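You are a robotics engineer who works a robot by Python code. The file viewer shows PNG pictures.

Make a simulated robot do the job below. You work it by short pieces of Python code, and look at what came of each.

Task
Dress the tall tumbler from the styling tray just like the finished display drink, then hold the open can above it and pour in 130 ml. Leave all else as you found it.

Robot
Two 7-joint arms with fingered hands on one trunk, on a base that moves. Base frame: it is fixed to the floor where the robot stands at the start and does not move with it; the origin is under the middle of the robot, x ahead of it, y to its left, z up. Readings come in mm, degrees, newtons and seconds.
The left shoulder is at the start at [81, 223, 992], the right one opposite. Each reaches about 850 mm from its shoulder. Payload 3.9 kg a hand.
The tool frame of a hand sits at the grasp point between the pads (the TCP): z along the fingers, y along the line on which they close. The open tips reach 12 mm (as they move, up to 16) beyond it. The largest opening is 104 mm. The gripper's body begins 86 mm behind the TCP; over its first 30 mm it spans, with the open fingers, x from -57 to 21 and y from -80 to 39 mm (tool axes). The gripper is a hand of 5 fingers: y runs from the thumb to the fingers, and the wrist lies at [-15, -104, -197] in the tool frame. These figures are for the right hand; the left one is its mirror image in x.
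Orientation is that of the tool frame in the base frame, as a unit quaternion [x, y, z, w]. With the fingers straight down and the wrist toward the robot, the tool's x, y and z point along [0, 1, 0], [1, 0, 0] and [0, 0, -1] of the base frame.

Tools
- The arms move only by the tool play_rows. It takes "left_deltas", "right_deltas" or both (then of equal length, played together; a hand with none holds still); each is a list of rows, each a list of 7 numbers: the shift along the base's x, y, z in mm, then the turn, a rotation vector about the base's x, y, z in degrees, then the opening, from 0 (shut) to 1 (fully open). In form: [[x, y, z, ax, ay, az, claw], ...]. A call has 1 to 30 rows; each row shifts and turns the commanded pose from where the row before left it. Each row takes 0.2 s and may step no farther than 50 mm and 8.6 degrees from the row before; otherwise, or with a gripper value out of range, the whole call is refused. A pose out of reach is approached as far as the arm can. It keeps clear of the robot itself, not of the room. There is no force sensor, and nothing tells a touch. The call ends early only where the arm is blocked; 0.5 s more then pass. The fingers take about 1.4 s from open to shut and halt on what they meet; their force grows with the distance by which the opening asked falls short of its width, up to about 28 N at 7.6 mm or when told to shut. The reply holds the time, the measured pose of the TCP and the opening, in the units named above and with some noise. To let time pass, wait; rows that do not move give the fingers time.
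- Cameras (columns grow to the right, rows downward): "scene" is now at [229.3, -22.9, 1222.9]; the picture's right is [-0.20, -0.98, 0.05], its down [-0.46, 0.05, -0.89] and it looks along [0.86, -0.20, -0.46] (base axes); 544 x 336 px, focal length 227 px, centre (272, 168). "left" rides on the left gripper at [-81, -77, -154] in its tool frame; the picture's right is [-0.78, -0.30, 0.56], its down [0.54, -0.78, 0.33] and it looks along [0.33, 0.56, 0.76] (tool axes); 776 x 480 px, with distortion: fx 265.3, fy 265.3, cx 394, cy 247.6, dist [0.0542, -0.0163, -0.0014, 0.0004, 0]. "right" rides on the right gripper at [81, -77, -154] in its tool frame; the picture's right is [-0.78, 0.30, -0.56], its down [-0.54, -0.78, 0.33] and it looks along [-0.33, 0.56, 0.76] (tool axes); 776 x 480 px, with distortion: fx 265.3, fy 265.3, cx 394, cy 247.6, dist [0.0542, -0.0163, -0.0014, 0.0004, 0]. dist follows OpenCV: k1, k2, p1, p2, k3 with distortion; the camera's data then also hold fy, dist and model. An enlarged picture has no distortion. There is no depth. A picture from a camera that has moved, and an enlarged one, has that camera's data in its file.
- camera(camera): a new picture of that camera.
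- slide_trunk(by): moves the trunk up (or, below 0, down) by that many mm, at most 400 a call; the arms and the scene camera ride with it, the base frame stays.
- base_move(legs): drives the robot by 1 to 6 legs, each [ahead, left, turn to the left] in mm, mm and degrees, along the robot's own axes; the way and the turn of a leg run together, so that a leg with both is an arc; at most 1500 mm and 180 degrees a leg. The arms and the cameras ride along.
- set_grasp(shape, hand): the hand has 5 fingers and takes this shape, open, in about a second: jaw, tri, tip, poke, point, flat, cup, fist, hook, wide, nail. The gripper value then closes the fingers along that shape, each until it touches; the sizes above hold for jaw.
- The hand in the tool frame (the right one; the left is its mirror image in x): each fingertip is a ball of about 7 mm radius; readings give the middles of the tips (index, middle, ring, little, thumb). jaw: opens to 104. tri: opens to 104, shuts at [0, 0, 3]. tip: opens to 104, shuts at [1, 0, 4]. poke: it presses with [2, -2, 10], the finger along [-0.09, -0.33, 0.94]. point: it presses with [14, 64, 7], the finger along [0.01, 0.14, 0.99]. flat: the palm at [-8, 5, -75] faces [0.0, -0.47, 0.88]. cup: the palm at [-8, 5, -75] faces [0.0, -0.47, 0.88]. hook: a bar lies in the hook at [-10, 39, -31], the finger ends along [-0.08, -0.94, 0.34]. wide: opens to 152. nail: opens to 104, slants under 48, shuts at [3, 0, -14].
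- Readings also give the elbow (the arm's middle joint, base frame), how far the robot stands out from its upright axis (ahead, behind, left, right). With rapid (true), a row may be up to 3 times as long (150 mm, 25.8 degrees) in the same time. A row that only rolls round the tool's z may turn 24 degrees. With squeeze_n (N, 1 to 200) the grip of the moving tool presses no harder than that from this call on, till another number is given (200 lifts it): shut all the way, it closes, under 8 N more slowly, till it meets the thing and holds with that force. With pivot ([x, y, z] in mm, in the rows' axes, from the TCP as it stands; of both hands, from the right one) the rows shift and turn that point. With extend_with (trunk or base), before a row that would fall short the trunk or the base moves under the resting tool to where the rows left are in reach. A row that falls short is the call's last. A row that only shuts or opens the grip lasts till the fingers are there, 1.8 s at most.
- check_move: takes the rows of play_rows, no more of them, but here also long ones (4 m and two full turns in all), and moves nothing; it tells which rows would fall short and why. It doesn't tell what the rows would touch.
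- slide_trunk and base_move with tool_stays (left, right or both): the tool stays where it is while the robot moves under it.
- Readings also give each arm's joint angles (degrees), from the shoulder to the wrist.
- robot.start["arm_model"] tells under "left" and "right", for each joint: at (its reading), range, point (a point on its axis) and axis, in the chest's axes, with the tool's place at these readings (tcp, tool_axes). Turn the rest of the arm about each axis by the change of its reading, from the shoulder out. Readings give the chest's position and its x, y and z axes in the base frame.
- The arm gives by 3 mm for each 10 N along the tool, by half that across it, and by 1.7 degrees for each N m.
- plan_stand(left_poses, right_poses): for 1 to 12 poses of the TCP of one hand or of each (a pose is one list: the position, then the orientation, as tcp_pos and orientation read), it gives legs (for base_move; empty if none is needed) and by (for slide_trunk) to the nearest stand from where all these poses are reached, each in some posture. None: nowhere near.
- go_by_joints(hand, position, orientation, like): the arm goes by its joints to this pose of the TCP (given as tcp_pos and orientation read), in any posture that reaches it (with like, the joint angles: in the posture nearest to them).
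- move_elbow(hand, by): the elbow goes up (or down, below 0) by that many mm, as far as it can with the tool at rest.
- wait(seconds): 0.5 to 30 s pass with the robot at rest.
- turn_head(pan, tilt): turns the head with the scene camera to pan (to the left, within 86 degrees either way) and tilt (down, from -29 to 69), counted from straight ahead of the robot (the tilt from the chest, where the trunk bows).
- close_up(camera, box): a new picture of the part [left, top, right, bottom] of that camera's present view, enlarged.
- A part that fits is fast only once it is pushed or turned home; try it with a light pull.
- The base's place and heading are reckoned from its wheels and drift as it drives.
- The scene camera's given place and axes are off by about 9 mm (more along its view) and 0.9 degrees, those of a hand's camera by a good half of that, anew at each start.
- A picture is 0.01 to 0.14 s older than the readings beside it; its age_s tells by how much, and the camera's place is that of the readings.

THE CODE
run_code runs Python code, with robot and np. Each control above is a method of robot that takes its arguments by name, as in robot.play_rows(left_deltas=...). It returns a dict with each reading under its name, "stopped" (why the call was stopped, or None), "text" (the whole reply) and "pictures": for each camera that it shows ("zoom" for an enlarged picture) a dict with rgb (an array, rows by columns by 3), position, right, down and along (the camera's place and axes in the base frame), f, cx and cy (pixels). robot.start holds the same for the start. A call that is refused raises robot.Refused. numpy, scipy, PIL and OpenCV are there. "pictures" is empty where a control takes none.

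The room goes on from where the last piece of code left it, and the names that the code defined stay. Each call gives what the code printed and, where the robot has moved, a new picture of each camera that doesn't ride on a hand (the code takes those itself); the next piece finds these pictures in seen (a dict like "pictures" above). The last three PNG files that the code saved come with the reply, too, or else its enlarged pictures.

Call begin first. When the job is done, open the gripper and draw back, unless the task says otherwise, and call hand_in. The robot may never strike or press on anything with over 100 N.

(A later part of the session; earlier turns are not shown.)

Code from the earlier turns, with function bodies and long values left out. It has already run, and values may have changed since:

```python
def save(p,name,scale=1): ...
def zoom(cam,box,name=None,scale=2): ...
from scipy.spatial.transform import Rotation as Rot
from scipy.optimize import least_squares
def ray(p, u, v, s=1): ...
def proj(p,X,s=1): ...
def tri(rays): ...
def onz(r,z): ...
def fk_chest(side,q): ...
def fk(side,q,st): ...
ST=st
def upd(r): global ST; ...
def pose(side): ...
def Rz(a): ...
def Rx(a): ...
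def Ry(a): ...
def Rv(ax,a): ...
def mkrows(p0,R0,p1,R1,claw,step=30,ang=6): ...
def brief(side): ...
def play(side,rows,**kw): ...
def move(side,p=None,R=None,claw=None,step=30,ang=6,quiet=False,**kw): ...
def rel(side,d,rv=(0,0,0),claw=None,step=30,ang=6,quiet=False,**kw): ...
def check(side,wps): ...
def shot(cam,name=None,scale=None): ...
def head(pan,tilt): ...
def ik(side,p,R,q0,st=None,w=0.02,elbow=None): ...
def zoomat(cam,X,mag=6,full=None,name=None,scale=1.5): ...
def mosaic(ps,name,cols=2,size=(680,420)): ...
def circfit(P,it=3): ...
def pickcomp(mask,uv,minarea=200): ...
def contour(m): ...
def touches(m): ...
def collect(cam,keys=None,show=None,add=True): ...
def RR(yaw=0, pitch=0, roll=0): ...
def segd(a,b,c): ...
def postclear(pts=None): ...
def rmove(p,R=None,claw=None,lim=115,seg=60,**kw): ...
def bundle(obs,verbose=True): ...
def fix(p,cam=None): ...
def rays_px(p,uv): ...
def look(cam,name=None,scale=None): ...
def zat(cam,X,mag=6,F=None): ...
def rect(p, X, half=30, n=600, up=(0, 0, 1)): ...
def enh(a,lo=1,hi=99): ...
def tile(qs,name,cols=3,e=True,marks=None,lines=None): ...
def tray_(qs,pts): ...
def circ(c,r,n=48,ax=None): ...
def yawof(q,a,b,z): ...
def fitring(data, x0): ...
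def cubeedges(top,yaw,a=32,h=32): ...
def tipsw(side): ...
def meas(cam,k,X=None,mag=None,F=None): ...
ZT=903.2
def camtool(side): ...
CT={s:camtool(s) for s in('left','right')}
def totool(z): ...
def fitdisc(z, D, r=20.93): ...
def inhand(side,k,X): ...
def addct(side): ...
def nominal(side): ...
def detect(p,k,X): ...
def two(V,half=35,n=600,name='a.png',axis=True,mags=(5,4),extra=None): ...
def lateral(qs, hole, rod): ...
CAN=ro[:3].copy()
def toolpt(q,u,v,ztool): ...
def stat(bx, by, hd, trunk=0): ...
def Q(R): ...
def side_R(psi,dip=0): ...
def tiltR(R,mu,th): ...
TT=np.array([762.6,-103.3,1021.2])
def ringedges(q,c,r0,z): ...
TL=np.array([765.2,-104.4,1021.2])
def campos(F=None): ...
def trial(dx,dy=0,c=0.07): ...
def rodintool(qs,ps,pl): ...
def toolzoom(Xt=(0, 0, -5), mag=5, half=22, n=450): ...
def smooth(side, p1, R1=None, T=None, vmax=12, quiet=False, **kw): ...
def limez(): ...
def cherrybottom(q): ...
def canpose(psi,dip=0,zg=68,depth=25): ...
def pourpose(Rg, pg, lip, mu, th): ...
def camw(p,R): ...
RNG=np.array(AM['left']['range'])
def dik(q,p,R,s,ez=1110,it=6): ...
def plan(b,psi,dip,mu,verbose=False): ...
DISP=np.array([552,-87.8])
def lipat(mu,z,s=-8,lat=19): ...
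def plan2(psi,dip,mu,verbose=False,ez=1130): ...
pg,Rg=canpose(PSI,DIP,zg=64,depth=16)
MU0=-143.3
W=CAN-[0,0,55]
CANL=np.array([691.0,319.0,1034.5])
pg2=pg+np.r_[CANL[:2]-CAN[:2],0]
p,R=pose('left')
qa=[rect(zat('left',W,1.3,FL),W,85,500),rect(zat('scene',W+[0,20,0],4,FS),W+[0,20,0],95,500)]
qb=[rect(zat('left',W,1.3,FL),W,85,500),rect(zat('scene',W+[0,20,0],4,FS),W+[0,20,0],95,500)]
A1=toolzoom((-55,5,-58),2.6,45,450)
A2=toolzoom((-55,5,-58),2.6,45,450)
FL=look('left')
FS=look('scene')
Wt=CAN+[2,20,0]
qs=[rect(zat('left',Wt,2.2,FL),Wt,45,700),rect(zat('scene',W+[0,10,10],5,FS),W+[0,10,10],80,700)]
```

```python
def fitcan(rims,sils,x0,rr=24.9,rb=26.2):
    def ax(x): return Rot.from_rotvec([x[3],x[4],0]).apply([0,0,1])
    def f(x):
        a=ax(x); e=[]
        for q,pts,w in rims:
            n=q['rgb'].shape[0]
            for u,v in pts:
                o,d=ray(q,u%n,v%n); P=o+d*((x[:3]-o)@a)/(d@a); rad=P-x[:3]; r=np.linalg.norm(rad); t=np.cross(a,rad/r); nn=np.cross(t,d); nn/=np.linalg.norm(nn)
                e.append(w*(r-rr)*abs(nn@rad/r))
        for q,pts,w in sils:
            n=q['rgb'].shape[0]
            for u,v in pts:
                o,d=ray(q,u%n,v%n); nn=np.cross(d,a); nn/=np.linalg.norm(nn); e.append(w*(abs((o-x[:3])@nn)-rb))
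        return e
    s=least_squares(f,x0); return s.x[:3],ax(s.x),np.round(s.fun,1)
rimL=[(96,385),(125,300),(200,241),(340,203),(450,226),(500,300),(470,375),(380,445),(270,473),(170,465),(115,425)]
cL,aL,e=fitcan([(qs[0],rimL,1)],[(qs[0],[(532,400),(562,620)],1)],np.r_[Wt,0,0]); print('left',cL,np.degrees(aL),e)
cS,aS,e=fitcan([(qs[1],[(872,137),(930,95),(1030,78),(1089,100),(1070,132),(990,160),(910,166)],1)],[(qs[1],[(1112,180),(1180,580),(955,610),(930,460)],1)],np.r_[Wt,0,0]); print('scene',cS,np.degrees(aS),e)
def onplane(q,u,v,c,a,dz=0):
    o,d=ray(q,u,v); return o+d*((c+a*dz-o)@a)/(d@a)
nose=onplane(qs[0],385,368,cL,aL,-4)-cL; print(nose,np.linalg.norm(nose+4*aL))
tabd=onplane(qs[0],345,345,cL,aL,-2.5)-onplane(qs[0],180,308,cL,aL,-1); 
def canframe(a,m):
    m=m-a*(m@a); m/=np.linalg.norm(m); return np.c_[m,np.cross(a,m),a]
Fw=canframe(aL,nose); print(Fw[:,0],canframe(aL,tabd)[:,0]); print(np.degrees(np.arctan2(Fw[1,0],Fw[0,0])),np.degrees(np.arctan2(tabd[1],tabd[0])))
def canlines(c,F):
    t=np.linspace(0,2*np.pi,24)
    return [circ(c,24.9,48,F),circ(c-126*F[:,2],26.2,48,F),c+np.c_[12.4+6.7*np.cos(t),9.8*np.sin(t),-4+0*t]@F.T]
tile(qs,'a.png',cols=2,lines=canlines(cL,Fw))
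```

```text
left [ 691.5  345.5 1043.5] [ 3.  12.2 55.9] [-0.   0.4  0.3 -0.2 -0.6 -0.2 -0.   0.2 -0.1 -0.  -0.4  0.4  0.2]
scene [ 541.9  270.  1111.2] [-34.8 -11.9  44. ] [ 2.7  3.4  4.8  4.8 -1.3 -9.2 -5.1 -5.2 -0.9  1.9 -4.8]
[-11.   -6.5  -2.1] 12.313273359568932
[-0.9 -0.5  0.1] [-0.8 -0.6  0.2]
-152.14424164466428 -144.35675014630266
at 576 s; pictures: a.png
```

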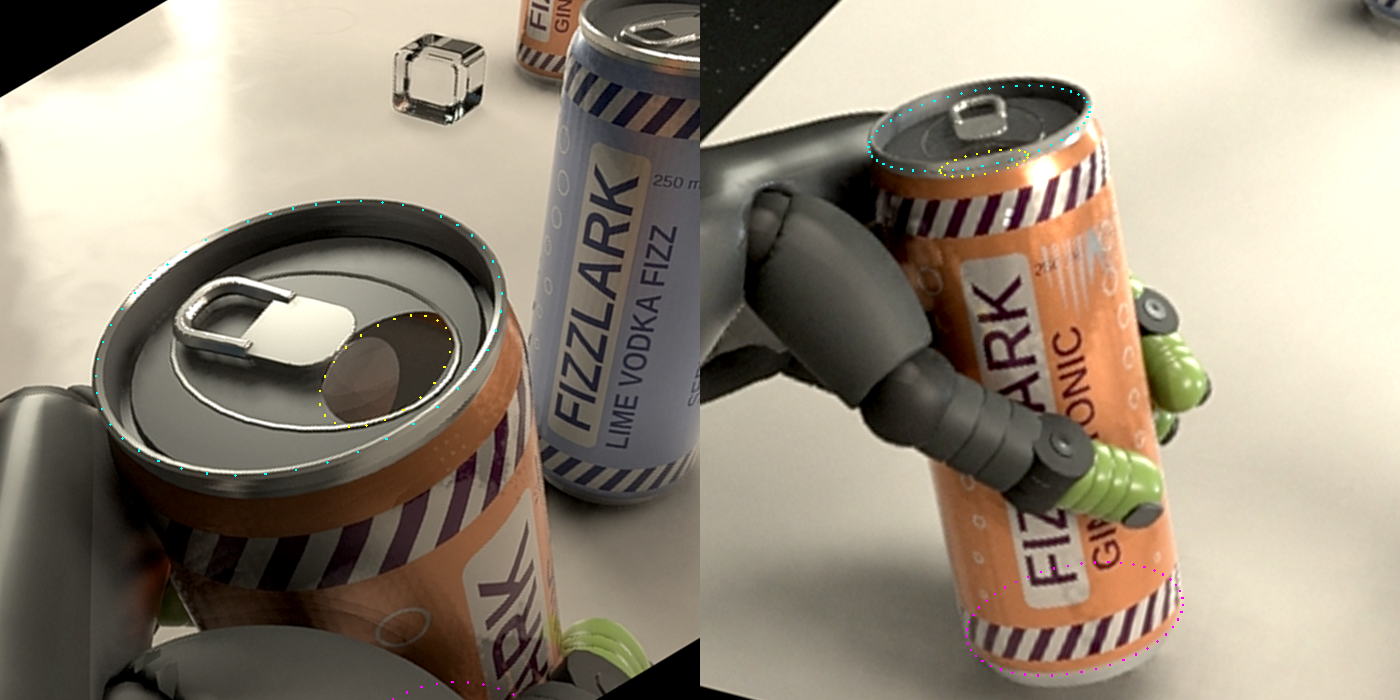

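```python
import inspect
p,R=pose('left'); print(p,R)
cT=R.T@(cL-p); FT=R.T@Fw
print(cT,FT)
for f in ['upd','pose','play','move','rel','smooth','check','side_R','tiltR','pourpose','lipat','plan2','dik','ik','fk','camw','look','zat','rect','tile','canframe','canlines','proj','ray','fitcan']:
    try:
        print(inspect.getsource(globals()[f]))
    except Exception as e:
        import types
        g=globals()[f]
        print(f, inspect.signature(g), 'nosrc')
```

```text
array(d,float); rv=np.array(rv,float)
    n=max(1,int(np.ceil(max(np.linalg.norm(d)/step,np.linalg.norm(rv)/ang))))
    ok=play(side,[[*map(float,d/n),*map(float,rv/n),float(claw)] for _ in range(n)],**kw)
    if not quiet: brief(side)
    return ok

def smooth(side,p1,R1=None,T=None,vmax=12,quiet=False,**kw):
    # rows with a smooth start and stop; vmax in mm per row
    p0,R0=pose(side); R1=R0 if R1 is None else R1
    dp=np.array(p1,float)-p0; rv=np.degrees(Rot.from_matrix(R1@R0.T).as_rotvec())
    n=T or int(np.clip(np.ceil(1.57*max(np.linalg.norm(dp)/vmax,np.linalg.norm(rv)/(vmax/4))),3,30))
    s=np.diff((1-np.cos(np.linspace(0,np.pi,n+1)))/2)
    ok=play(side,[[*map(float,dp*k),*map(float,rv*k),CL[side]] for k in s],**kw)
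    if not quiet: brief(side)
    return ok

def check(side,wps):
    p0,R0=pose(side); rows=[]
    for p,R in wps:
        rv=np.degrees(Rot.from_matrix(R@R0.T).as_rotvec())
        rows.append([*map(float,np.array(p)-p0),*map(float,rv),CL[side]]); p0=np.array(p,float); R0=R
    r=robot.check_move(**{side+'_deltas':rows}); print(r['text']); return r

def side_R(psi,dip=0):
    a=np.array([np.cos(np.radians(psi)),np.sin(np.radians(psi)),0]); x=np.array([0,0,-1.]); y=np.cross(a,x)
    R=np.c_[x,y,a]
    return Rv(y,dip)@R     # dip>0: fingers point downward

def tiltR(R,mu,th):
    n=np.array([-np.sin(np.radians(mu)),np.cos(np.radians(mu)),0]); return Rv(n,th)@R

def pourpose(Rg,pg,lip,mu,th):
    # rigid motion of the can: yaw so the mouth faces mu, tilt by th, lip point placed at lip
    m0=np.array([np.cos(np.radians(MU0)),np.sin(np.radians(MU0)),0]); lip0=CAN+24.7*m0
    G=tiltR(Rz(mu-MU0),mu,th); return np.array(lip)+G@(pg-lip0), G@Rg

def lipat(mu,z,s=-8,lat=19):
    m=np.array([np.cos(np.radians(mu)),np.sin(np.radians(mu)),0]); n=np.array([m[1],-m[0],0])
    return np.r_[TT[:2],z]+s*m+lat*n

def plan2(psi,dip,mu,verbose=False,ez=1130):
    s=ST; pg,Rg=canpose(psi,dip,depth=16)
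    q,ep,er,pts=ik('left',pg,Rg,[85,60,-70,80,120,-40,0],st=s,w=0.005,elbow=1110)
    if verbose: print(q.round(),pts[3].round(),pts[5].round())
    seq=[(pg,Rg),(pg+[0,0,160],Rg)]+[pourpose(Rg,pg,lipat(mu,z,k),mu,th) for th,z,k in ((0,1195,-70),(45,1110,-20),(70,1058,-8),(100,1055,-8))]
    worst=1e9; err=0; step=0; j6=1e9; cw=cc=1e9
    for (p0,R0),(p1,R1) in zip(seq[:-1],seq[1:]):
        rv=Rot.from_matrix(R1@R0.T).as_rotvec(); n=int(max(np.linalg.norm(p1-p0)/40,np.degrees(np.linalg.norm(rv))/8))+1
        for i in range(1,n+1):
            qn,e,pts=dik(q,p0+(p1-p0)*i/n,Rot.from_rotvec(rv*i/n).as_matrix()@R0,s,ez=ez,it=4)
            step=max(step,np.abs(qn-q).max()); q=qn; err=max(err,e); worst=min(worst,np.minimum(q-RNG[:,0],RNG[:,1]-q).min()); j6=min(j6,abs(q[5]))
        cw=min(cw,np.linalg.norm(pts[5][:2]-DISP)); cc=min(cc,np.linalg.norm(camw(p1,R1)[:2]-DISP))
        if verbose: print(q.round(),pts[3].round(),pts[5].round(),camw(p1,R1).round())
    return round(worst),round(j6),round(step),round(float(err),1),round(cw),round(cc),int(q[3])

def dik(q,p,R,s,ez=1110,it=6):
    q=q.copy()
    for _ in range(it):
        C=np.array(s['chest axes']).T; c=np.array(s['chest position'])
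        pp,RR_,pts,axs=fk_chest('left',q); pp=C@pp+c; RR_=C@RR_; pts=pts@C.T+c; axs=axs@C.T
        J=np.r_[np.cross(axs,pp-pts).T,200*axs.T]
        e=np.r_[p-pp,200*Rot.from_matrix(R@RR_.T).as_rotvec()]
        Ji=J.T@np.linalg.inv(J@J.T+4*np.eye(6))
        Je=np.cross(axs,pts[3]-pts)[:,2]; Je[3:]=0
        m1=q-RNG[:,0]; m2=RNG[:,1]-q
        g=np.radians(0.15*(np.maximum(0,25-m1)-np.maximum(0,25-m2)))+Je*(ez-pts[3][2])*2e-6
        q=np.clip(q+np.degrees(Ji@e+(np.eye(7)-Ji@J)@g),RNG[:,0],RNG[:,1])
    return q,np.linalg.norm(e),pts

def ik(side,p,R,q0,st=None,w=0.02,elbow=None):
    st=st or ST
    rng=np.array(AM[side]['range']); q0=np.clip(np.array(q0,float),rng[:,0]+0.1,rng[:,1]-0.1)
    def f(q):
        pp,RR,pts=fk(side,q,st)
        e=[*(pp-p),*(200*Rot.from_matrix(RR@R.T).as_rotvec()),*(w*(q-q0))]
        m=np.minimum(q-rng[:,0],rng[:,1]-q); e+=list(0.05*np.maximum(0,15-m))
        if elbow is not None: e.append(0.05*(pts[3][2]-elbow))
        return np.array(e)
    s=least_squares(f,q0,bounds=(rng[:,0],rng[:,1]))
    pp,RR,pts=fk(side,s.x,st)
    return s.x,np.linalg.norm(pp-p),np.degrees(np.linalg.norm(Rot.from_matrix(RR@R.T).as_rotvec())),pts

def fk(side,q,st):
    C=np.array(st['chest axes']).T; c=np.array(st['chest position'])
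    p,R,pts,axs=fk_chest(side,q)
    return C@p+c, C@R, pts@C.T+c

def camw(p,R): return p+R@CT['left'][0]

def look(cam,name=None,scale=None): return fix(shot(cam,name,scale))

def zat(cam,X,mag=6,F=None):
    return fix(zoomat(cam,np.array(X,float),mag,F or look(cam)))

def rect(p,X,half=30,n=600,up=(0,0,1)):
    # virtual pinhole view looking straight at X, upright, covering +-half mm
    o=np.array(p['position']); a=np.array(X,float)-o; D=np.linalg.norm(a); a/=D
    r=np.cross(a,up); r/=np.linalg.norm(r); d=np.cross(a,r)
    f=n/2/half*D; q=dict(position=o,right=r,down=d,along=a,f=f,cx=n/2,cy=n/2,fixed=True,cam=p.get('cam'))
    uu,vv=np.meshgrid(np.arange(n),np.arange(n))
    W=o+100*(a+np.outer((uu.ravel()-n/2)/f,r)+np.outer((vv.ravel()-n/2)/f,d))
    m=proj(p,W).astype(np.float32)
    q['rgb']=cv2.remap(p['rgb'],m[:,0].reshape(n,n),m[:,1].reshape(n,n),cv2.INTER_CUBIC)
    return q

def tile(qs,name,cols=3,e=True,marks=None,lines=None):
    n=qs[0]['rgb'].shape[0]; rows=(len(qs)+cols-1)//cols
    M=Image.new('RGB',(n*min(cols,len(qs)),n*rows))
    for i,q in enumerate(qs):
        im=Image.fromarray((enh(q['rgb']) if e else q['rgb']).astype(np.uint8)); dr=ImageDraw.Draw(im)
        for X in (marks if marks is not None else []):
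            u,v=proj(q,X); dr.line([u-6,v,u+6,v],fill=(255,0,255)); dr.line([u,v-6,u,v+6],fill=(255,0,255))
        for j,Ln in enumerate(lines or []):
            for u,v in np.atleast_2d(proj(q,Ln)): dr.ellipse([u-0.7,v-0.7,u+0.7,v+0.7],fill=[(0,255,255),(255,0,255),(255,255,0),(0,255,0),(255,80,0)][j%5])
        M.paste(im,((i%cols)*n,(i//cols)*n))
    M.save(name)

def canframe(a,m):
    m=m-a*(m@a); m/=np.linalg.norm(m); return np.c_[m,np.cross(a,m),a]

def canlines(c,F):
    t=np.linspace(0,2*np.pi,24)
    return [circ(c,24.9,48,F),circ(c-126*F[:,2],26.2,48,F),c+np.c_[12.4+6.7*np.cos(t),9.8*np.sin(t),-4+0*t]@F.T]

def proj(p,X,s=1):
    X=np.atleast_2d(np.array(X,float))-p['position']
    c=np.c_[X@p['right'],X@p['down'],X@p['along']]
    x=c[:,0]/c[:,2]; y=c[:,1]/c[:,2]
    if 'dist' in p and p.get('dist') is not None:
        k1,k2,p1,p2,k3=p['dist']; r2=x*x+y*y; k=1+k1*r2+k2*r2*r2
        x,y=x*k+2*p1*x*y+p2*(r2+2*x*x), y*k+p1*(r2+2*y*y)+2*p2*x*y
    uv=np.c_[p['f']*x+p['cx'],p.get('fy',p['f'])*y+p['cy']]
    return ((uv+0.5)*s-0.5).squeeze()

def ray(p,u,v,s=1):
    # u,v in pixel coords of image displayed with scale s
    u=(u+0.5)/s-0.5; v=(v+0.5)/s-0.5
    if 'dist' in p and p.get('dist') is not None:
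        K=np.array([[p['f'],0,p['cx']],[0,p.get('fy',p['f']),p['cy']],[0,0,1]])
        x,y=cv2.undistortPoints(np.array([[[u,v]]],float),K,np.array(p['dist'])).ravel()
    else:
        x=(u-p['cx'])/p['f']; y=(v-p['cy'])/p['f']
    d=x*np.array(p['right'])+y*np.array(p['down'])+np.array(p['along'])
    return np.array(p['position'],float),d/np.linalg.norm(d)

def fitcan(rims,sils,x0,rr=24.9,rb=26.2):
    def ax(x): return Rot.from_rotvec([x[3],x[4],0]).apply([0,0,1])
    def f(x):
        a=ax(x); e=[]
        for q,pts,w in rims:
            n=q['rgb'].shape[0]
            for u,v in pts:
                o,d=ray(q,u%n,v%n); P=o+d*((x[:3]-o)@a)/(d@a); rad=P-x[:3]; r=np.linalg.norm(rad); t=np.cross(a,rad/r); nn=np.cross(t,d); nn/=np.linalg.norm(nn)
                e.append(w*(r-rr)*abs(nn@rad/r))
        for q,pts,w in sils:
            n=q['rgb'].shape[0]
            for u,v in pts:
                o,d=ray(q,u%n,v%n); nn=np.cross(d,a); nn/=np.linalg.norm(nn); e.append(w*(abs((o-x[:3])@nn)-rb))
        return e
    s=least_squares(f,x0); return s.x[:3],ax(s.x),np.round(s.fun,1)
at 576 s; pictures: none, as the robot has not moved
```

```python
print(p,R);print(cT,FT)
print(RNG, CT, DISP, TT, TL, CAN, MU0)
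print({k:v for k,v in ST.items() if k not in ('pictures','text')})
L=look('left','a.png'); S=look('scene','b.png',2)
```

```text
[694.4 307.4 969.3] [[-0.1  1.   0.2]
 [ 0.5  0.2 -0.8]
 [-0.9  0.  -0.5]]
[-45.5   5.5 -69.8] [[-0.3 -0.6 -0.7]
 [-1.   0.3  0.1]
 [ 0.2  0.7 -0.7]]
[[ -66.  170.]
 [ -23.  147.]
 [-147.  147.]
 [   2.  144.]
 [-164.  164.]
 [-115.  115.]
 [-172.  172.]] {'left': (array([ -78.2,  -75.5, -153.3]), array([[-0.8,  0.5,  0.3],
       [-0.3, -0.8,  0.6],
       [ 0.6,  0.3,  0.8]])), 'right': (array([  78.9,  -75.5, -152.6]), array([[-0.8, -0.5, -0.3],
       [ 0.3, -0.8,  0.6],
       [-0.6,  0.3,  0.8]]))} [552.  -87.8] [ 762.6 -103.3 1021.2] [ 765.2 -104.4 1021.2] [ 690.3  317.6 1035.5] -143.3
{'stopped': None, 't': 576.5, 'left_tcp_pos': [694.4, 307.4, 969.3], 'left_orientation': [0.544, 0.673, -0.313, 0.391], 'left_grip_width': 27.3, 'left_shape': 'jaw', 'left_fingertips': [[-5.7, 12.1, 2.4], [11.0, 19.6, 3.8], [26.9, 24.6, -0.1], [42.7, 18.6, -13.1], [0.1, -23.5, 1.6]], 'left_joint angles': [49.9, 70.6, -51.3, 88.3, 104.3, -23.0, 40.7], 'left_elbow': [272.1, 572.3, 1078.4], 'right_tcp_pos': [222.5, -253.1, 1180.5], 'right_orientation': [0.778, 0.628, -0.001, 0.0], 'right_grip_width': 32.1, 'right_shape': 'tip', 'right_fingertips': [[-0.8, 22.5, 4.7], [-8.9, -4.5, -46.7], [-25.4, -7.4, -54.4], [-35.4, -7.6, -60.7], [0.1, -23.1, 2.6]], 'right_joint angles': [39.4, 111.5, 18.1, 137.4, 117.0, -85.4, 49.9], 'right_elbow': [-101.2, -424.6, 1264.3], 'trunk travel left (down, up)': [-270.0, 122.0], 'robot x, y, heading': [40.8, 82.9, -12.2], 'stands out': [634.0, 385.0, 593.0, 603.0], 'chest position': [28.2, 85.7, 1155.2], 'chest axes': [[0.9765, -0.2087, -0.0546], [0.209, 0.9779, -0.0006], [0.0535, -0.0108, 0.9985]], 'head pan, tilt': [14.9, 34.9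]}
at 576 s; pictures: a.png, b.png
```

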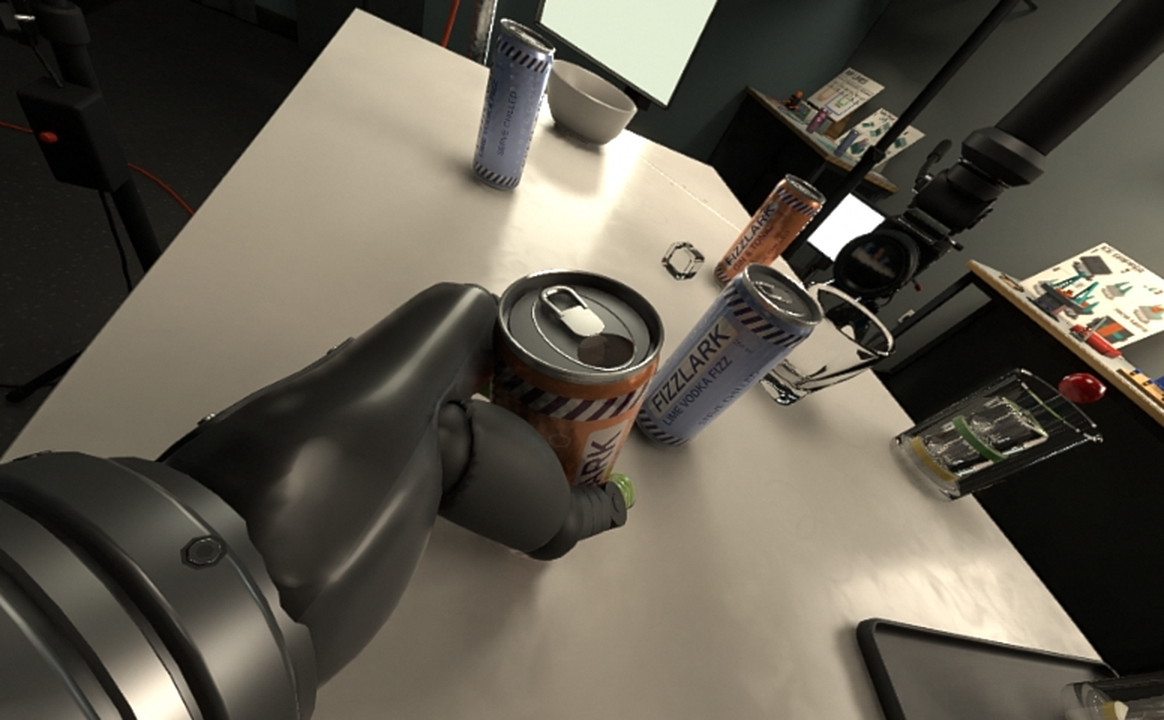

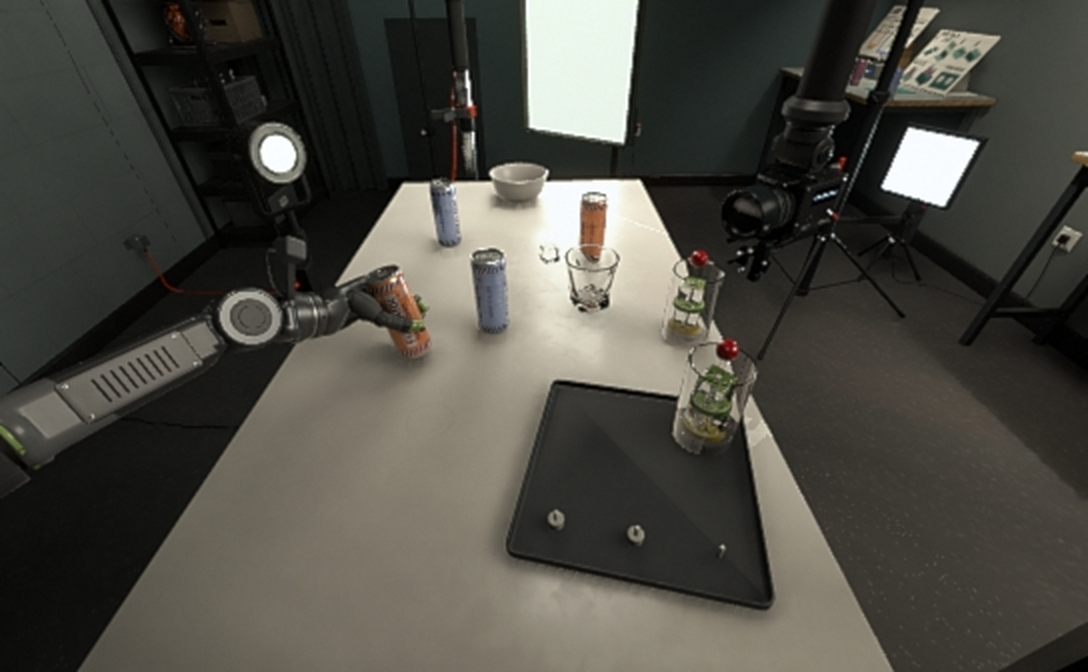

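```python
np.set_printoptions(precision=2,suppress=True)
def canF(mu,th,roll=0):
    m=np.array([np.cos(np.radians(mu)),np.sin(np.radians(mu)),0]); z=np.array([0,0,1.])
    F=np.c_[m,np.cross(z,m),z]
    return tiltR(F,mu,th)@Rz(roll)
def handat(lip,mu,th,roll=0):
    F=canF(mu,th); c=np.array(lip)-24.9*F[:,0]; F=canF(mu,th,roll)
    R=F@FT.T; return c-R@cT,R
def cannow(p=None,R=None):
    if p is None: p,R=pose('left')
    return p+R@cT,R@FT
def lip2(mu,z,s,lat):
    m=np.array([np.cos(np.radians(mu)),np.sin(np.radians(mu)),0]); n=np.array([m[1],-m[0],0])
    return np.r_[TL[:2],z]+s*m+lat*n
# hand as spheres in the tool frame
HS=[(np.array(t),10) for t in ST['left_fingertips']]
HS+=[(np.array([0,-38,-22.]),13),(np.array([-3,-45,-50.]),17),(np.array([-5,-40,-80.]),22),(np.array([10,-25,-100.]),35),(np.array([15,-60,-140.]),40),(np.array([15,-104,-197.]),55),(CT['left'][0],35)]
def dcyl(X,c,r,zt):
    dr=np.linalg.norm(X[...,:2]-c[:2],axis=-1)-r; dz=X[...,2]-zt
    return np.where((dr>0)&(dz>0),np.hypot(dr,dz),np.maximum(dr,dz))
OBS={'tumb':(TL,36.5,1021.5),'cher':(TL+[2,2,0],12,1052.5),'disp':(np.r_[DISP,0],38,1056),'blue':(np.array([767.5,211,0]),27,1036),'rocks':(np.array([870,55,0]),48,995)}
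def clear(p,R):
    c,F=cannow(p,R); P=np.vstack([circ(c-k*F[:,2],24.9 if k<3 else 26.3,36,F) for k in (0,4,8,15,30,45,60,75,90,105,120,132)])
    out={}
    for k,(o,r,zt) in OBS.items():
        hd=[float(dcyl(p+R@x,o,r,zt)-rr) for x,rr in HS]
        out[k]=(int(dcyl(P,o,r,zt).min()),int(min(hd)),int(np.argmin(hd)))
    return out
def sim(seq,ez=1110,verbose=True):
    q=np.array(ST['left_joint angles']); seq=[pose('left')]+seq
    for (p0,R0),(p1,R1) in zip(seq[:-1],seq[1:]):
        rv=Rot.from_matrix(R1@R0.T).as_rotvec(); n=int(max(np.linalg.norm(p1-p0)/30,np.degrees(np.linalg.norm(rv))/6))+1
        for i in range(1,n+1):
            q,e,pts=dik(q,p0+(p1-p0)*i/n,Rot.from_rotvec(rv*i/n).as_matrix()@R0,ST,ez=ez,it=5)
        if verbose: print(q.round(),round(e,1),'el',pts[3].round(),'wr',pts[5].round(),'cam',camw(p1,R1).round(),clear(p1,R1))
for mu in (-150,-142,-130):
    print(mu)
    seq=[handat(cL+[-20,-25,20],-150,0),handat(cL+[-20,-25,170],-150,0)]+[handat(lip2(mu,z,s,19),mu,th) for th,z,s in ((0,1195,-70),(20,1160,-40),(45,1100,-20),(60,1070,-12),(70,1058,-8),(85,1055,-8))]
    sim(seq)
```

```text
-150
[ 60.  72. -59.  92.  79. -27.  58.] 0.0 el [ 280.  573. 1096.] wr [ 552.  439. 1091.] cam [ 597.  353. 1135.] {'tumb': (380, 370, 0), 'cher': (403, 392, 0), 'disp': (379, 364, 4), 'blue': (89, 74, 0), 'rocks': (255, 240, 0)}
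[ 77.  69. -52.  91.  83. -50.  59.] 0.0 el [ 300.  565. 1128.] wr [ 552.  439. 1241.] cam [ 597.  353. 1285.] {'tumb': (385, 387, 0), 'cher': (404, 401, 0), 'disp': (380, 372, 4), 'blue': (100, 118, 1), 'rocks': (269, 277, 0)}
[ 97.  -6. -53.   8.  61. -37.  50.] 4.3 el [ 422.  191. 1176.] wr [ 694.   65. 1220.] cam [ 742.  -20. 1266.] {'tumb': (53, 85, 4), 'cher': (56, 69, 4), 'disp': (225, 185, 10), 'blue': (209, 174, 9), 'rocks': (72, 92, 3)}
[ 88.   6. -70.  39.  32. -32.  81.] 0.0 el [ 435.  241. 1132.] wr [ 665.   48. 1171.] cam [ 698.  -46. 1210.] {'tumb': (50, 56, 4), 'cher': (60, 44, 5), 'disp': (220, 125, 10), 'blue': (205, 158, 10), 'rocks': (55, 81, 3)}
[ 80.   6. -71.  44. -16. -28. 104.] 0.0 el [ 429.  247. 1083.] wr [ 648.   38. 1088.] cam [ 668.  -64. 1116.] {'tumb': (44, 22, 5), 'cher': (38, 31, 6), 'disp': (185, 65, 11), 'blue': (201, 135, 10), 'rocks': (26, 63, 3)}
[ 77.   5. -73.  42. -46. -28. 121.] 0.0 el [ 423.  242. 1065.] wr [ 645.   36. 1046.] cam [ 659.  -68. 1064.] {'tumb': (29, 13, 6), 'cher': (15, 34, 6), 'disp': (172, 36, 11), 'blue': (200, 131, 10), 'rocks': (20, 63, 3)}
[ 77.   5. -79.  39. -61. -32. 132.] 0.0 el [ 423.  238. 1065.] wr [ 646.   37. 1026.] cam [ 658.  -69. 1037.] {'tumb': (25, 13, 6), 'cher': (4, 35, 6), 'disp': (167, 34, 11), 'blue': (200, 130, 10), 'rocks': (26, 62, 5)}
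[ 79.   3. -88.  33. -75. -38. 142.] 0.0 el [ 423.  228. 1075.] wr [ 654.   42. 1014.] cam [ 665.  -65. 1014.] {'tumb': (30, 21, 6), 'cher': (2, 37, 7), 'disp': (164, 42, 11), 'blue': (202, 121, 10), 'rocks': (51, 63, 5)}
-142
[ 60.  72. -59.  92.  79. -27.  58.] 0.0 el [ 280.  573. 1096.] wr [ 552.  439. 1091.] cam [ 597.  353. 1135.] {'tumb': (380, 370, 0), 'cher': (403, 392, 0), 'disp': (379, 364, 4), 'blue': (89, 74, 0), 'rocks': (255, 240, 0)}
[ 77.  69. -52.  91.  83. -50.  59.] 0.0 el [ 300.  565. 1128.] wr [ 552.  439. 1241.] cam [ 597.  353. 1285.] {'tumb': (385, 387, 0), 'cher': (404, 401, 0), 'disp': (380, 372, 4), 'blue': (100, 118, 1), 'rocks': (269, 277, 0)}
[ 91.   2. -59.  33.  41. -46.  81.] 0.0 el [ 432.  225. 1154.] wr [ 674.   55. 1222.] cam [ 731.  -24. 1266.] {'tumb': (53, 85, 4), 'cher': (56, 69, 4), 'disp': (217, 168, 10), 'blue': (198, 178, 9), 'rocks': (71, 90, 3)}
[ 86.   6. -66.  46.  17. -43.  92.] 0.0 el [ 434.  244. 1119.] wr [ 645.   32. 1171.] cam [ 690.  -56. 1210.] {'tumb': (50, 56, 4), 'cher': (60, 44, 5), 'disp': (213, 106, 10), 'blue': (191, 170, 9), 'rocks': (55, 79, 3)}
[ 81.   7. -76.  49. -15. -41. 107.] 0.0 el [ 430.  249. 1087.] wr [ 629.   20. 1088.] cam [ 663.  -78. 1116.] {'tumb': (44, 22, 5), 'cher': (38, 32, 6), 'disp': (180, 45, 10), 'blue': (184, 156, 9), 'rocks': (24, 61, 3)}
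[ 80.   6. -84.  46. -33. -42. 117.] 0.0 el [ 427.  244. 1079.] wr [ 627.   18. 1046.] cam [ 655.  -83. 1064.] {'tumb': (29, 13, 6), 'cher': (15, 34, 6), 'disp': (167, 31, 11), 'blue': (182, 154, 9), 'rocks': (16, 60, 3)}
[ 80.   5. -89.  44. -42. -44. 122.] 0.0 el [ 427.  239. 1079.] wr [ 627.   19. 1026.] cam [ 654.  -84. 1037.] {'tumb': (25, 13, 6), 'cher': (4, 35, 6), 'disp': (161, 29, 11), 'blue': (182, 155, 9), 'rocks': (21, 61, 4)}
[ 82.   4. -98.  40. -53. -48. 126.] 0.0 el [ 427.  233. 1086.] wr [ 635.   25. 1014.] cam [ 661.  -79. 1014.] {'tumb': (30, 21, 6), 'cher': (2, 37, 7), 'disp': (158, 35, 11), 'blue': (184, 146, 10), 'rocks': (48, 62, 5)}
-130
[ 60.  72. -59.  92.  79. -27.  58.] 0.0 el [ 280.  573. 1096.] wr [ 552.  439. 1091.] cam [ 597.  353. 1135.] {'tumb': (380, 370, 0), 'cher': (403, 392, 0), 'disp': (379, 364, 4), 'blue': (89, 74, 0), 'rocks': (255, 240, 0)}
[ 77.  69. -52.  91.  83. -50.  59.] 0.0 el [ 300.  565. 1128.] wr [ 552.  439. 1241.] cam [ 597.  353. 1285.] {'tumb': (385, 387, 0), 'cher': (404, 401, 0), 'disp': (380, 372, 4), 'blue': (100, 118, 1), 'rocks': (269, 277, 0)}
[ 89.   5. -62.  45.  26. -58. 102.] 0.0 el [ 435.  238. 1142.] wr [ 643.   32. 1222.] cam [ 715.  -33. 1266.] {'tumb': (53, 85, 4), 'cher': (56, 69, 4), 'disp': (204, 145, 10), 'blue': (183, 181, 8), 'rocks': (70, 90, 3)}
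[ 86.   5. -69.  51.   8. -59. 105.] 0.0 el [ 433.  238. 1119.] wr [ 619.    4. 1171.] cam [ 682.  -73. 1210.] {'tumb': (50, 56, 4), 'cher': (60, 44, 5), 'disp': (202, 82, 10), 'blue': (174, 179, 3), 'rocks': (58, 78, 3)}
[ 83.   5. -82.  51. -12. -58. 111.] 0.0 el [ 429.  235. 1097.] wr [ 606.  -11. 1088.] cam [ 659.  -99. 1116.] {'tumb': (44, 22, 5), 'cher': (38, 32, 6), 'disp': (172, 10, 10), 'blue': (162, 173, 8), 'rocks': (29, 60, 3)}
[ 82.   3. -91.  48. -23. -59. 114.] 0.0 el [ 427.  228. 1091.] wr [ 604.  -13. 1046.] cam [ 653. -107. 1064.] {'tumb': (29, 13, 6), 'cher': (15, 34, 6), 'disp': (159, -1, 10), 'blue': (159, 174, 8), 'rocks': (17, 57, 4)}
[ 83.   2. -97.  46. -28. -60. 115.] 0.0 el [ 426.  223. 1091.] wr [ 605.  -13. 1026.] cam [ 652. -108. 1037.] {'tumb': (25, 13, 6), 'cher': (4, 36, 6), 'disp': (153, 0, 10), 'blue': (158, 177, 8), 'rocks': (19, 55, 4)}
[  84.    2. -104.   44.  -35.  -62.  114.] 0.0 el [ 426.  220. 1098.] wr [ 611.   -5. 1014.] cam [ 658. -102. 1014.] {'tumb': (30, 21, 6), 'cher': (2, 38, 7), 'disp': (150, 8, 10), 'blue': (161, 175, 9), 'rocks': (47, 62, 4)}
at 576 s; pictures: none, as the robot has not moved
```

```python
p,R=pose('left')
smooth('left',p+[0,0,25],R,vmax=8)
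c,F=cannow()
p1,R1=handat(np.array([675,320,1150.])+24.9*canF(-146,0)[:,0],-146,0)
smooth('left',p1,R1,vmax=10)
L=look('left','a.png'); S=look('scene')
c,F=cannow(); print(c,F)
q1=rect(zat('left',c,4,L),c,40); q2=rect(zat('scene',c-60*F[:,2],3,S),c-60*F[:,2],100)
tile([q1,q2],'b.png',lines=canlines(c,F))
tile([q1,q2],'c.png')
```

```text
left t 577.9 tcp [694.5 308.7 996.4] q [0.544, 0.673, -0.313, 0.391] w 27.3 elbow [270.4, 573.5, 1084.5] J [52.8, 71.6, -51.0, 89.6, 101.9, -25.6, 44.8] stop None
left t 580.7 tcp [ 682.7  298.9 1069.9] q [0.558, 0.719, -0.208, 0.358] w 27.3 elbow [278.0, 575.9, 1117.1] J [68.0, 73.6, -54.8, 101.1, 69.9, -41.2, 74.5] stop None
[ 673.7   319.51 1150.26] [[-0.83  0.56  0.  ]
 [-0.56 -0.83 -0.  ]
 [ 0.   -0.    1.  ]]
at 581 s; pictures: scene, a.png, b.png, c.png
```

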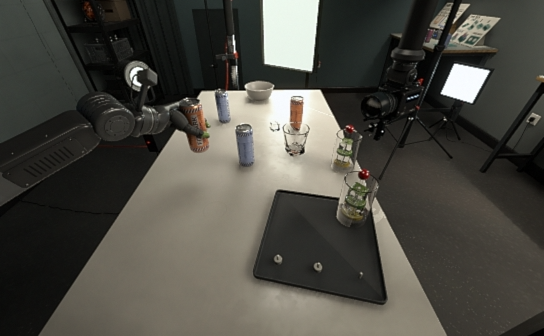

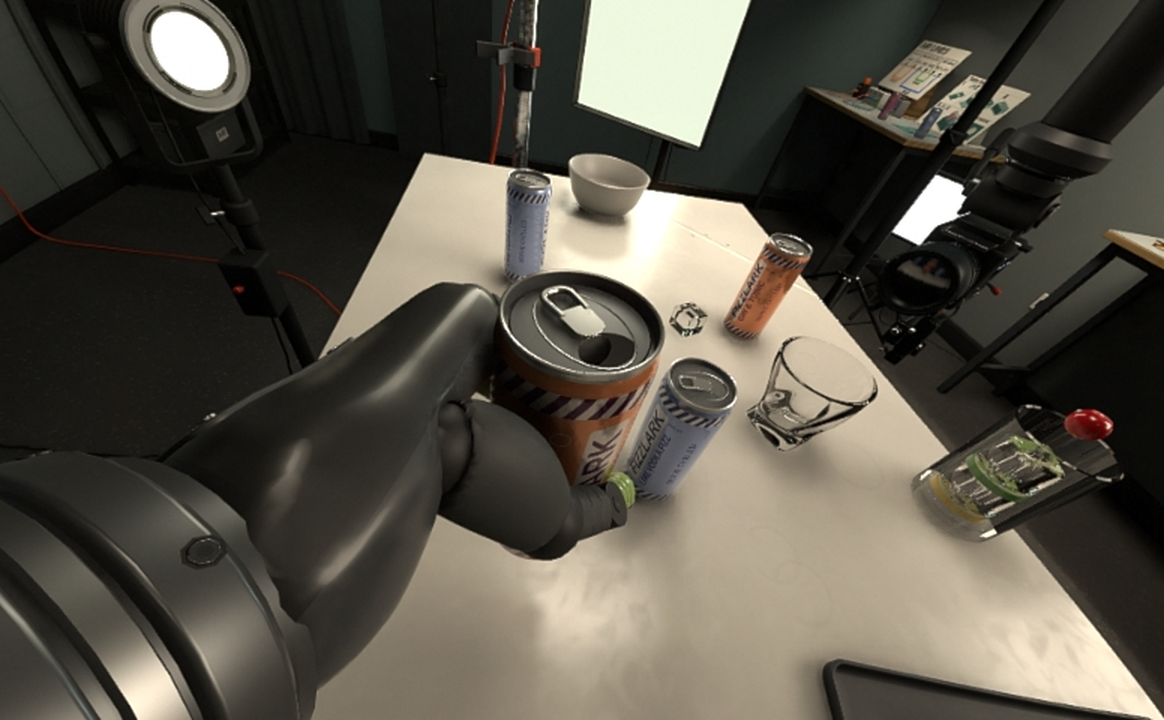

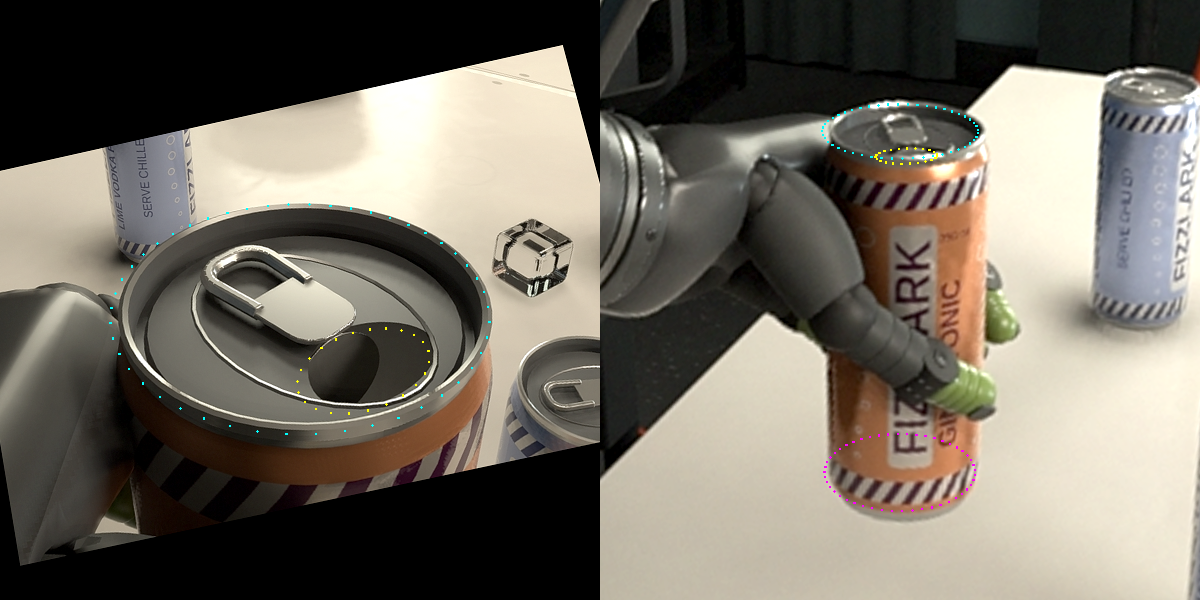

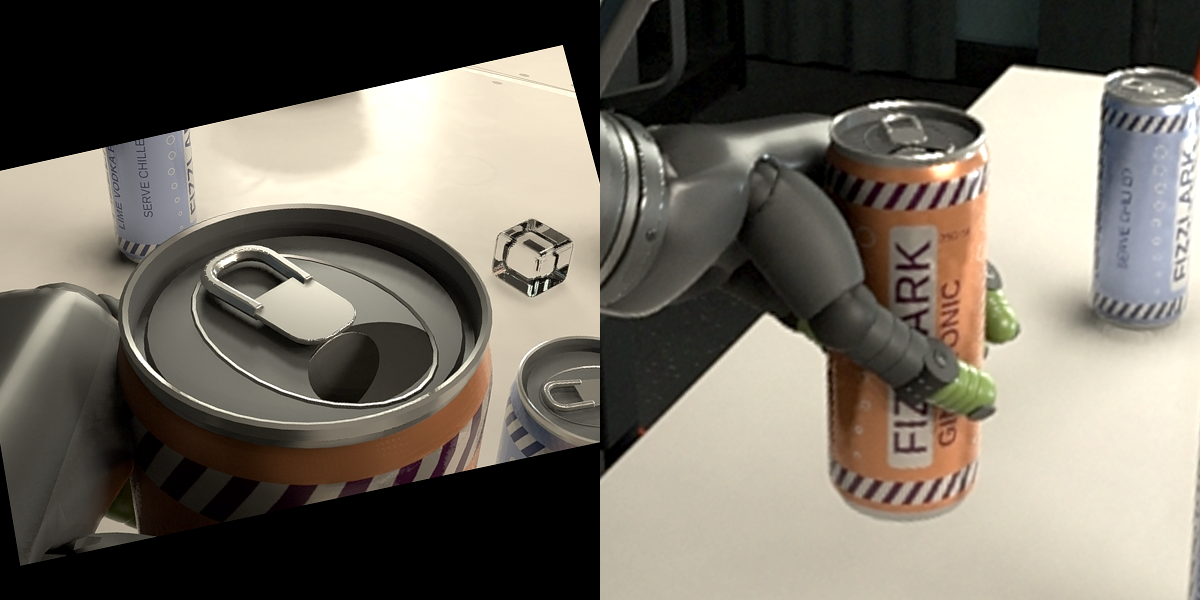

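```python
FT=FT@Rz(4)
MU=-143.; LAT=21.; SS=-12.
def zmin(th,s=SS,mu=MU):
    for z in np.arange(1045,1220,1.):
        p,R=handat(lip2(mu,z,s,LAT),mu,th); c=clear(p,R)
        if min(c['tumb'][:2])>=13 and min(c['cher'][:2])>=9 and min(c['rocks'][:2])>=16: return z,c
for th in (0,10,15,20,25,30,35,40,45,50,55,60,65,70,75,80,85,90): print(th,*zmin(th))
Xr=np.array([870,55,990.])
q1=rect(zat('left',Xr-[0,0,40],4,L),Xr-[0,0,40],80); q2=rect(zat('scene',Xr-[0,0,40],6,S),Xr-[0,0,40],80)
tile([q1,q2],'b.png',lines=[circ(Xr,45)])
```

```text
0 1194.0 {'tumb': (40, 68, 3), 'cher': (9, 47, 4), 'disp': (166, 143, 10), 'blue': (225, 204, 9), 'rocks': (100, 111, 3)}
10 1165.0 {'tumb': (13, 50, 4), 'cher': (20, 21, 4), 'disp': (181, 112, 10), 'blue': (211, 186, 9), 'rocks': (72, 87, 3)}
15 1156.0 {'tumb': (13, 42, 4), 'cher': (26, 17, 4), 'disp': (185, 102, 10), 'blue': (206, 181, 9), 'rocks': (63, 81, 3)}
20 1125.0 {'tumb': (13, 13, 4), 'cher': (24, 11, 5), 'disp': (179, 77, 10), 'blue': (202, 166, 9), 'rocks': (41, 57, 3)}
25 1120.0 {'tumb': (21, 13, 4), 'cher': (27, 14, 5), 'disp': (178, 71, 10), 'blue': (197, 164, 9), 'rocks': (36, 56, 3)}
30 1113.0 {'tumb': (25, 13, 4), 'cher': (30, 19, 5), 'disp': (176, 64, 10), 'blue': (194, 161, 9), 'rocks': (32, 54, 3)}
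35 1107.0 {'tumb': (30, 13, 5), 'cher': (30, 23, 5), 'disp': (175, 59, 10), 'blue': (191, 158, 9), 'rocks': (29, 55, 3)}
40 1100.0 {'tumb': (32, 13, 5), 'cher': (30, 28, 5), 'disp': (173, 54, 10), 'blue': (189, 156, 9), 'rocks': (26, 55, 3)}
45 1090.0 {'tumb': (32, 13, 5), 'cher': (26, 31, 6), 'disp': (171, 49, 10), 'blue': (186, 153, 9), 'rocks': (21, 53, 3)}
50 1080.0 {'tumb': (30, 15, 5), 'cher': (21, 33, 6), 'disp': (169, 39, 11), 'blue': (185, 150, 9), 'rocks': (16, 52, 3)}
55 1076.0 {'tumb': (31, 17, 6), 'cher': (19, 36, 6), 'disp': (168, 34, 11), 'blue': (183, 149, 10), 'rocks': (16, 57, 3)}
60 1070.0 {'tumb': (30, 18, 6), 'cher': (15, 38, 6), 'disp': (167, 30, 11), 'blue': (182, 147, 10), 'rocks': (16, 61, 4)}
65 1063.0 {'tumb': (28, 19, 6), 'cher': (10, 40, 6), 'disp': (165, 29, 11), 'blue': (182, 144, 10), 'rocks': (16, 58, 4)}
70 1061.0 {'tumb': (29, 21, 6), 'cher': (9, 42, 6), 'disp': (165, 30, 11), 'blue': (181, 143, 10), 'rocks': (22, 58, 5)}
75 1061.0 {'tumb': (31, 24, 6), 'cher': (9, 42, 7), 'disp': (164, 32, 11), 'blue': (181, 141, 10), 'rocks': (31, 58, 5)}
80 1061.0 {'tumb': (34, 27, 6), 'cher': (9, 43, 7), 'disp': (163, 34, 11), 'blue': (183, 139, 10), 'rocks': (42, 59, 5)}
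85 1060.0 {'tumb': (35, 29, 6), 'cher': (9, 43, 7), 'disp': (162, 36, 11), 'blue': (184, 136, 10), 'rocks': (52, 61, 5)}
90 1060.0 {'tumb': (37, 32, 6), 'cher': (9, 43, 7), 'disp': (161, 40, 11), 'blue': (187, 134, 10), 'rocks': (64, 64, 5)}
at 581 s; pictures: b.png
```

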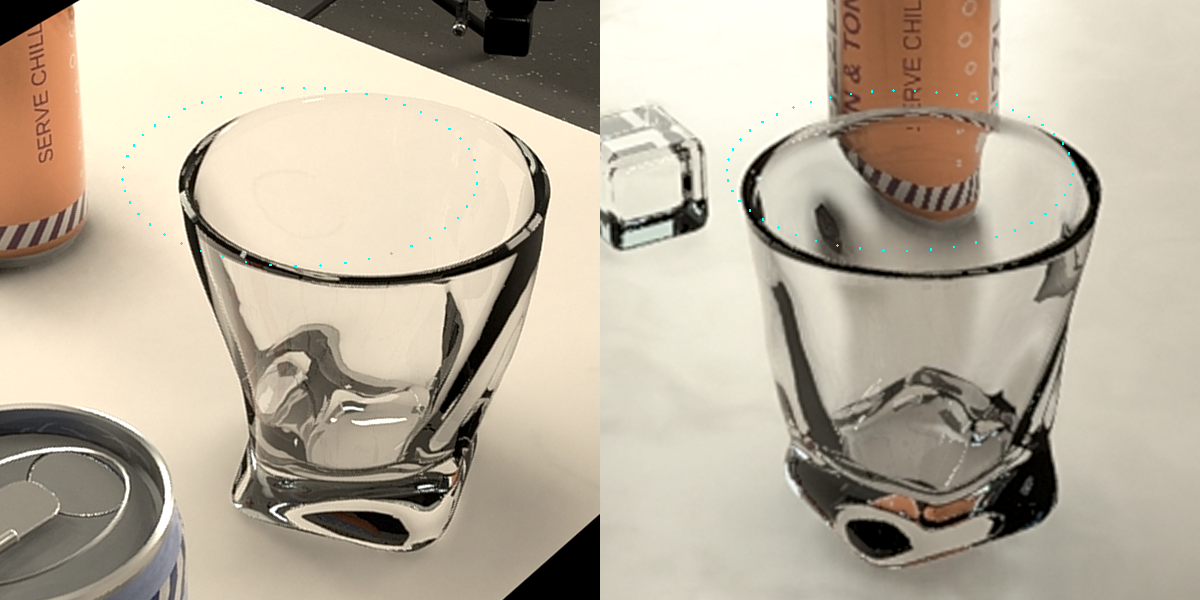

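```python
Pr=tray_([q1,q2],[(366,184),(922-600,190)]); print(Pr)
```

```text
(array([851.24,  50.28, 992.44]), array([0.52, 0.52]))
at 581 s; pictures: none, as the robot has not moved
```

```python
OBS['rocks']=(np.array([851,50,0.]),48,994)
PZ=np.array([(0,1188,-45),(10,1170,-22),(15,1158,-14),(20,1136,-12),(25,1124,-12),(30,1116,-12),(40,1103,-12),(45,1094,-12),(50,1086,-12),(55,1079,-12),(60,1072,-12),(65,1066,-12),(70,1062,-12),(80,1062,-12),(95,1062,-12)])
def pp(th):
    z=np.interp(th,PZ[:,0],PZ[:,1]); s=np.interp(th,PZ[:,0],PZ[:,2])
    return handat(lip2(MU,z,s,LAT),MU,th)
W1=handat([655,305,1205],-143,0); W2=handat([720,100,1205],-140,0); W3=handat(lip2(-138,1192,-60,30),-138,0)
seq=[W1,W2,W3]+[pp(t) for t in (5,10,15,20,25,30,40,50,60,70,80)]
sim(seq)
r=check('left',seq)
```

```text
[ 74.  72. -52.  98.  75. -50.  70.] 0.0 el [ 289.  570. 1125.] wr [ 528.  419. 1232.] cam [ 578.  335. 1276.] {'tumb': (374, 375, 4), 'cher': (394, 390, 0), 'disp': (362, 352, 4), 'blue': (97, 111, 1), 'rocks': (260, 268, 0)}
[ 82.  38. -58.  85.  47. -60.  91.] 0.0 el [ 411.  423. 1113.] wr [ 588.  207. 1232.] cam [ 642.  126. 1276.] {'tumb': (167, 177, 4), 'cher': (183, 184, 4), 'disp': (213, 205, 5), 'blue': (58, 71, 3), 'rocks': (96, 118, 2)}
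[ 89.   8. -60.  46.  38. -51.  88.] 0.0 el [ 437.  255. 1137.] wr [ 654.   61. 1219.] cam [ 711.  -19. 1263.] {'tumb': (47, 79, 4), 'cher': (49, 61, 4), 'disp': (199, 161, 10), 'blue': (188, 175, 8), 'rocks': (67, 86, 3)}
[ 87.   6. -60.  45.  37. -46.  82.] 0.0 el [ 435.  244. 1129.] wr [ 651.   45. 1203.] cam [ 698.  -41. 1246.] {'tumb': (27, 63, 4), 'cher': (31, 38, 4), 'disp': (194, 140, 10), 'blue': (207, 180, 9), 'rocks': (65, 83, 3)}
[ 86.   7. -62.  49.  31. -46.  85.] 0.0 el [ 435.  249. 1121.] wr [ 640.   37. 1191.] cam [ 684.  -51. 1233.] {'tumb': (21, 55, 4), 'cher': (29, 29, 4), 'disp': (190, 122, 10), 'blue': (207, 182, 9), 'rocks': (62, 81, 3)}
[ 85.   7. -64.  52.  25. -45.  88.] 0.0 el [ 434.  252. 1113.] wr [ 632.   31. 1176.] cam [ 674.  -59. 1216.] {'tumb': (16, 44, 4), 'cher': (28, 20, 4), 'disp': (187, 105, 10), 'blue': (205, 181, 9), 'rocks': (56, 76, 3)}
[ 83.   8. -67.  53.  19. -43.  91.] 0.0 el [ 433.  255. 1101.] wr [ 630.   29. 1151.] cam [ 668.  -63. 1188.] {'tumb': (18, 24, 4), 'cher': (28, 14, 4), 'disp': (183, 84, 10), 'blue': (202, 171, 9), 'rocks': (40, 61, 3)}
[ 82.   8. -69.  53.  13. -42.  93.] 0.0 el [ 432.  256. 1096.] wr [ 629.   28. 1135.] cam [ 665.  -66. 1170.] {'tumb': (22, 16, 4), 'cher': (30, 15, 5), 'disp': (180, 73, 10), 'blue': (197, 165, 9), 'rocks': (31, 55, 3)}
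[ 82.   8. -70.  53.   8. -40.  94.] 0.0 el [ 432.  257. 1094.] wr [ 628.   28. 1123.] cam [ 662.  -68. 1156.] {'tumb': (27, 15, 4), 'cher': (31, 19, 5), 'disp': (177, 66, 10), 'blue': (194, 162, 9), 'rocks': (26, 53, 3)}
[ 81.   9. -74.  52.  -4. -38.  99.] 0.0 el [ 431.  258. 1089.] wr [ 628.   28. 1103.] cam [ 657.  -72. 1130.] {'tumb': (34, 15, 5), 'cher': (32, 28, 5), 'disp': (174, 55, 10), 'blue': (189, 157, 9), 'rocks': (20, 56, 3)}
[ 80.   9. -78.  51. -17. -37. 105.] 0.0 el [ 430.  258. 1084.] wr [ 628.   28. 1079.] cam [ 654.  -74. 1099.] {'tumb': (34, 17, 5), 'cher': (26, 33, 6), 'disp': (170, 42, 11), 'blue': (185, 151, 9), 'rocks': (13, 57, 3)}
[ 80.   8. -82.  49. -29. -37. 111.] 0.0 el [ 429.  255. 1081.] wr [ 630.   29. 1058.] cam [ 654.  -74. 1070.] {'tumb': (31, 18, 6), 'cher': (17, 38, 6), 'disp': (167, 30, 11), 'blue': (182, 147, 10), 'rocks': (13, 52, 5)}
[ 80.   8. -86.  47. -40. -39. 116.] 0.0 el [ 429.  252. 1082.] wr [ 632.   31. 1041.] cam [ 655.  -73. 1046.] {'tumb': (30, 21, 6), 'cher': (9, 42, 6), 'disp': (165, 30, 11), 'blue': (181, 143, 10), 'rocks': (22, 46, 5)}
[ 82.   7. -91.  45. -48. -41. 119.] 0.0 el [ 430.  250. 1087.] wr [ 635.   34. 1035.] cam [ 658.  -71. 1032.] {'tumb': (35, 27, 6), 'cher': (10, 43, 7), 'disp': (163, 34, 11), 'blue': (183, 139, 10), 'rocks': (44, 50, 5)}
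every row is in reach
left fingertips at the last pose, as now bent (base frame): [[846.0, -59.0, 1076.0], [853.0, -45.0, 1086.0], [855.0, -29.0, 1095.0], [847.0, -11.0, 1096.0], [838.0, -44.0, 1044.0]]
at 581 s; pictures: scene
```

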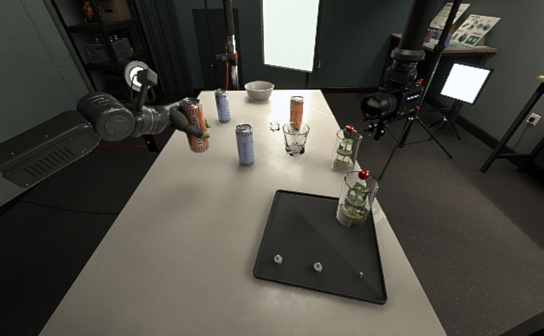

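```python
smooth('left',*W1,vmax=14)
smooth('left',*W2,vmax=14)
smooth('left',*W3,vmax=14)
L=look('left','a.png'); S=look('scene','b.png',2)
c,F=cannow(); print(c,F,clear(*pose('left')))
```

```text
left t 582.5 tcp [ 685.4  298.4 1124.3] q [0.564, 0.714, -0.211, 0.357] w 27.8 elbow [287.7, 572.3, 1125.9] J [74.0, 71.8, -51.4, 98.7, 75.5, -49.4, 69.7] stop None
left t 588.0 tcp [ 749.3   93.8 1122.8] q [0.545, 0.73, -0.202, 0.36] w 27.8 elbow [413.8, 426.0, 1117.1] J [83.3, 38.3, -59.2, 86.0, 47.1, -59.9, 91.3] stop None
left t 592.3 tcp [ 816.9  -44.7 1112.5] q [0.532, 0.738, -0.195, 0.366] w 28.7 elbow [440.3, 262.7, 1139.3] J [89.1, 9.7, -62.5, 49.1, 39.1, -51.1, 89.7] stop None
[ 806.33  -24.71 1192.82] [[-0.74  0.67 -0.  ]
 [-0.67 -0.74  0.  ]
 [-0.    0.    1.  ]] {'tumb': (47, 80, 4), 'cher': (49, 61, 4), 'disp': (197, 161, 10), 'blue': (187, 175, 8), 'rocks': (68, 87, 3)}
at 592 s; pictures: scene, a.png, b.png
```

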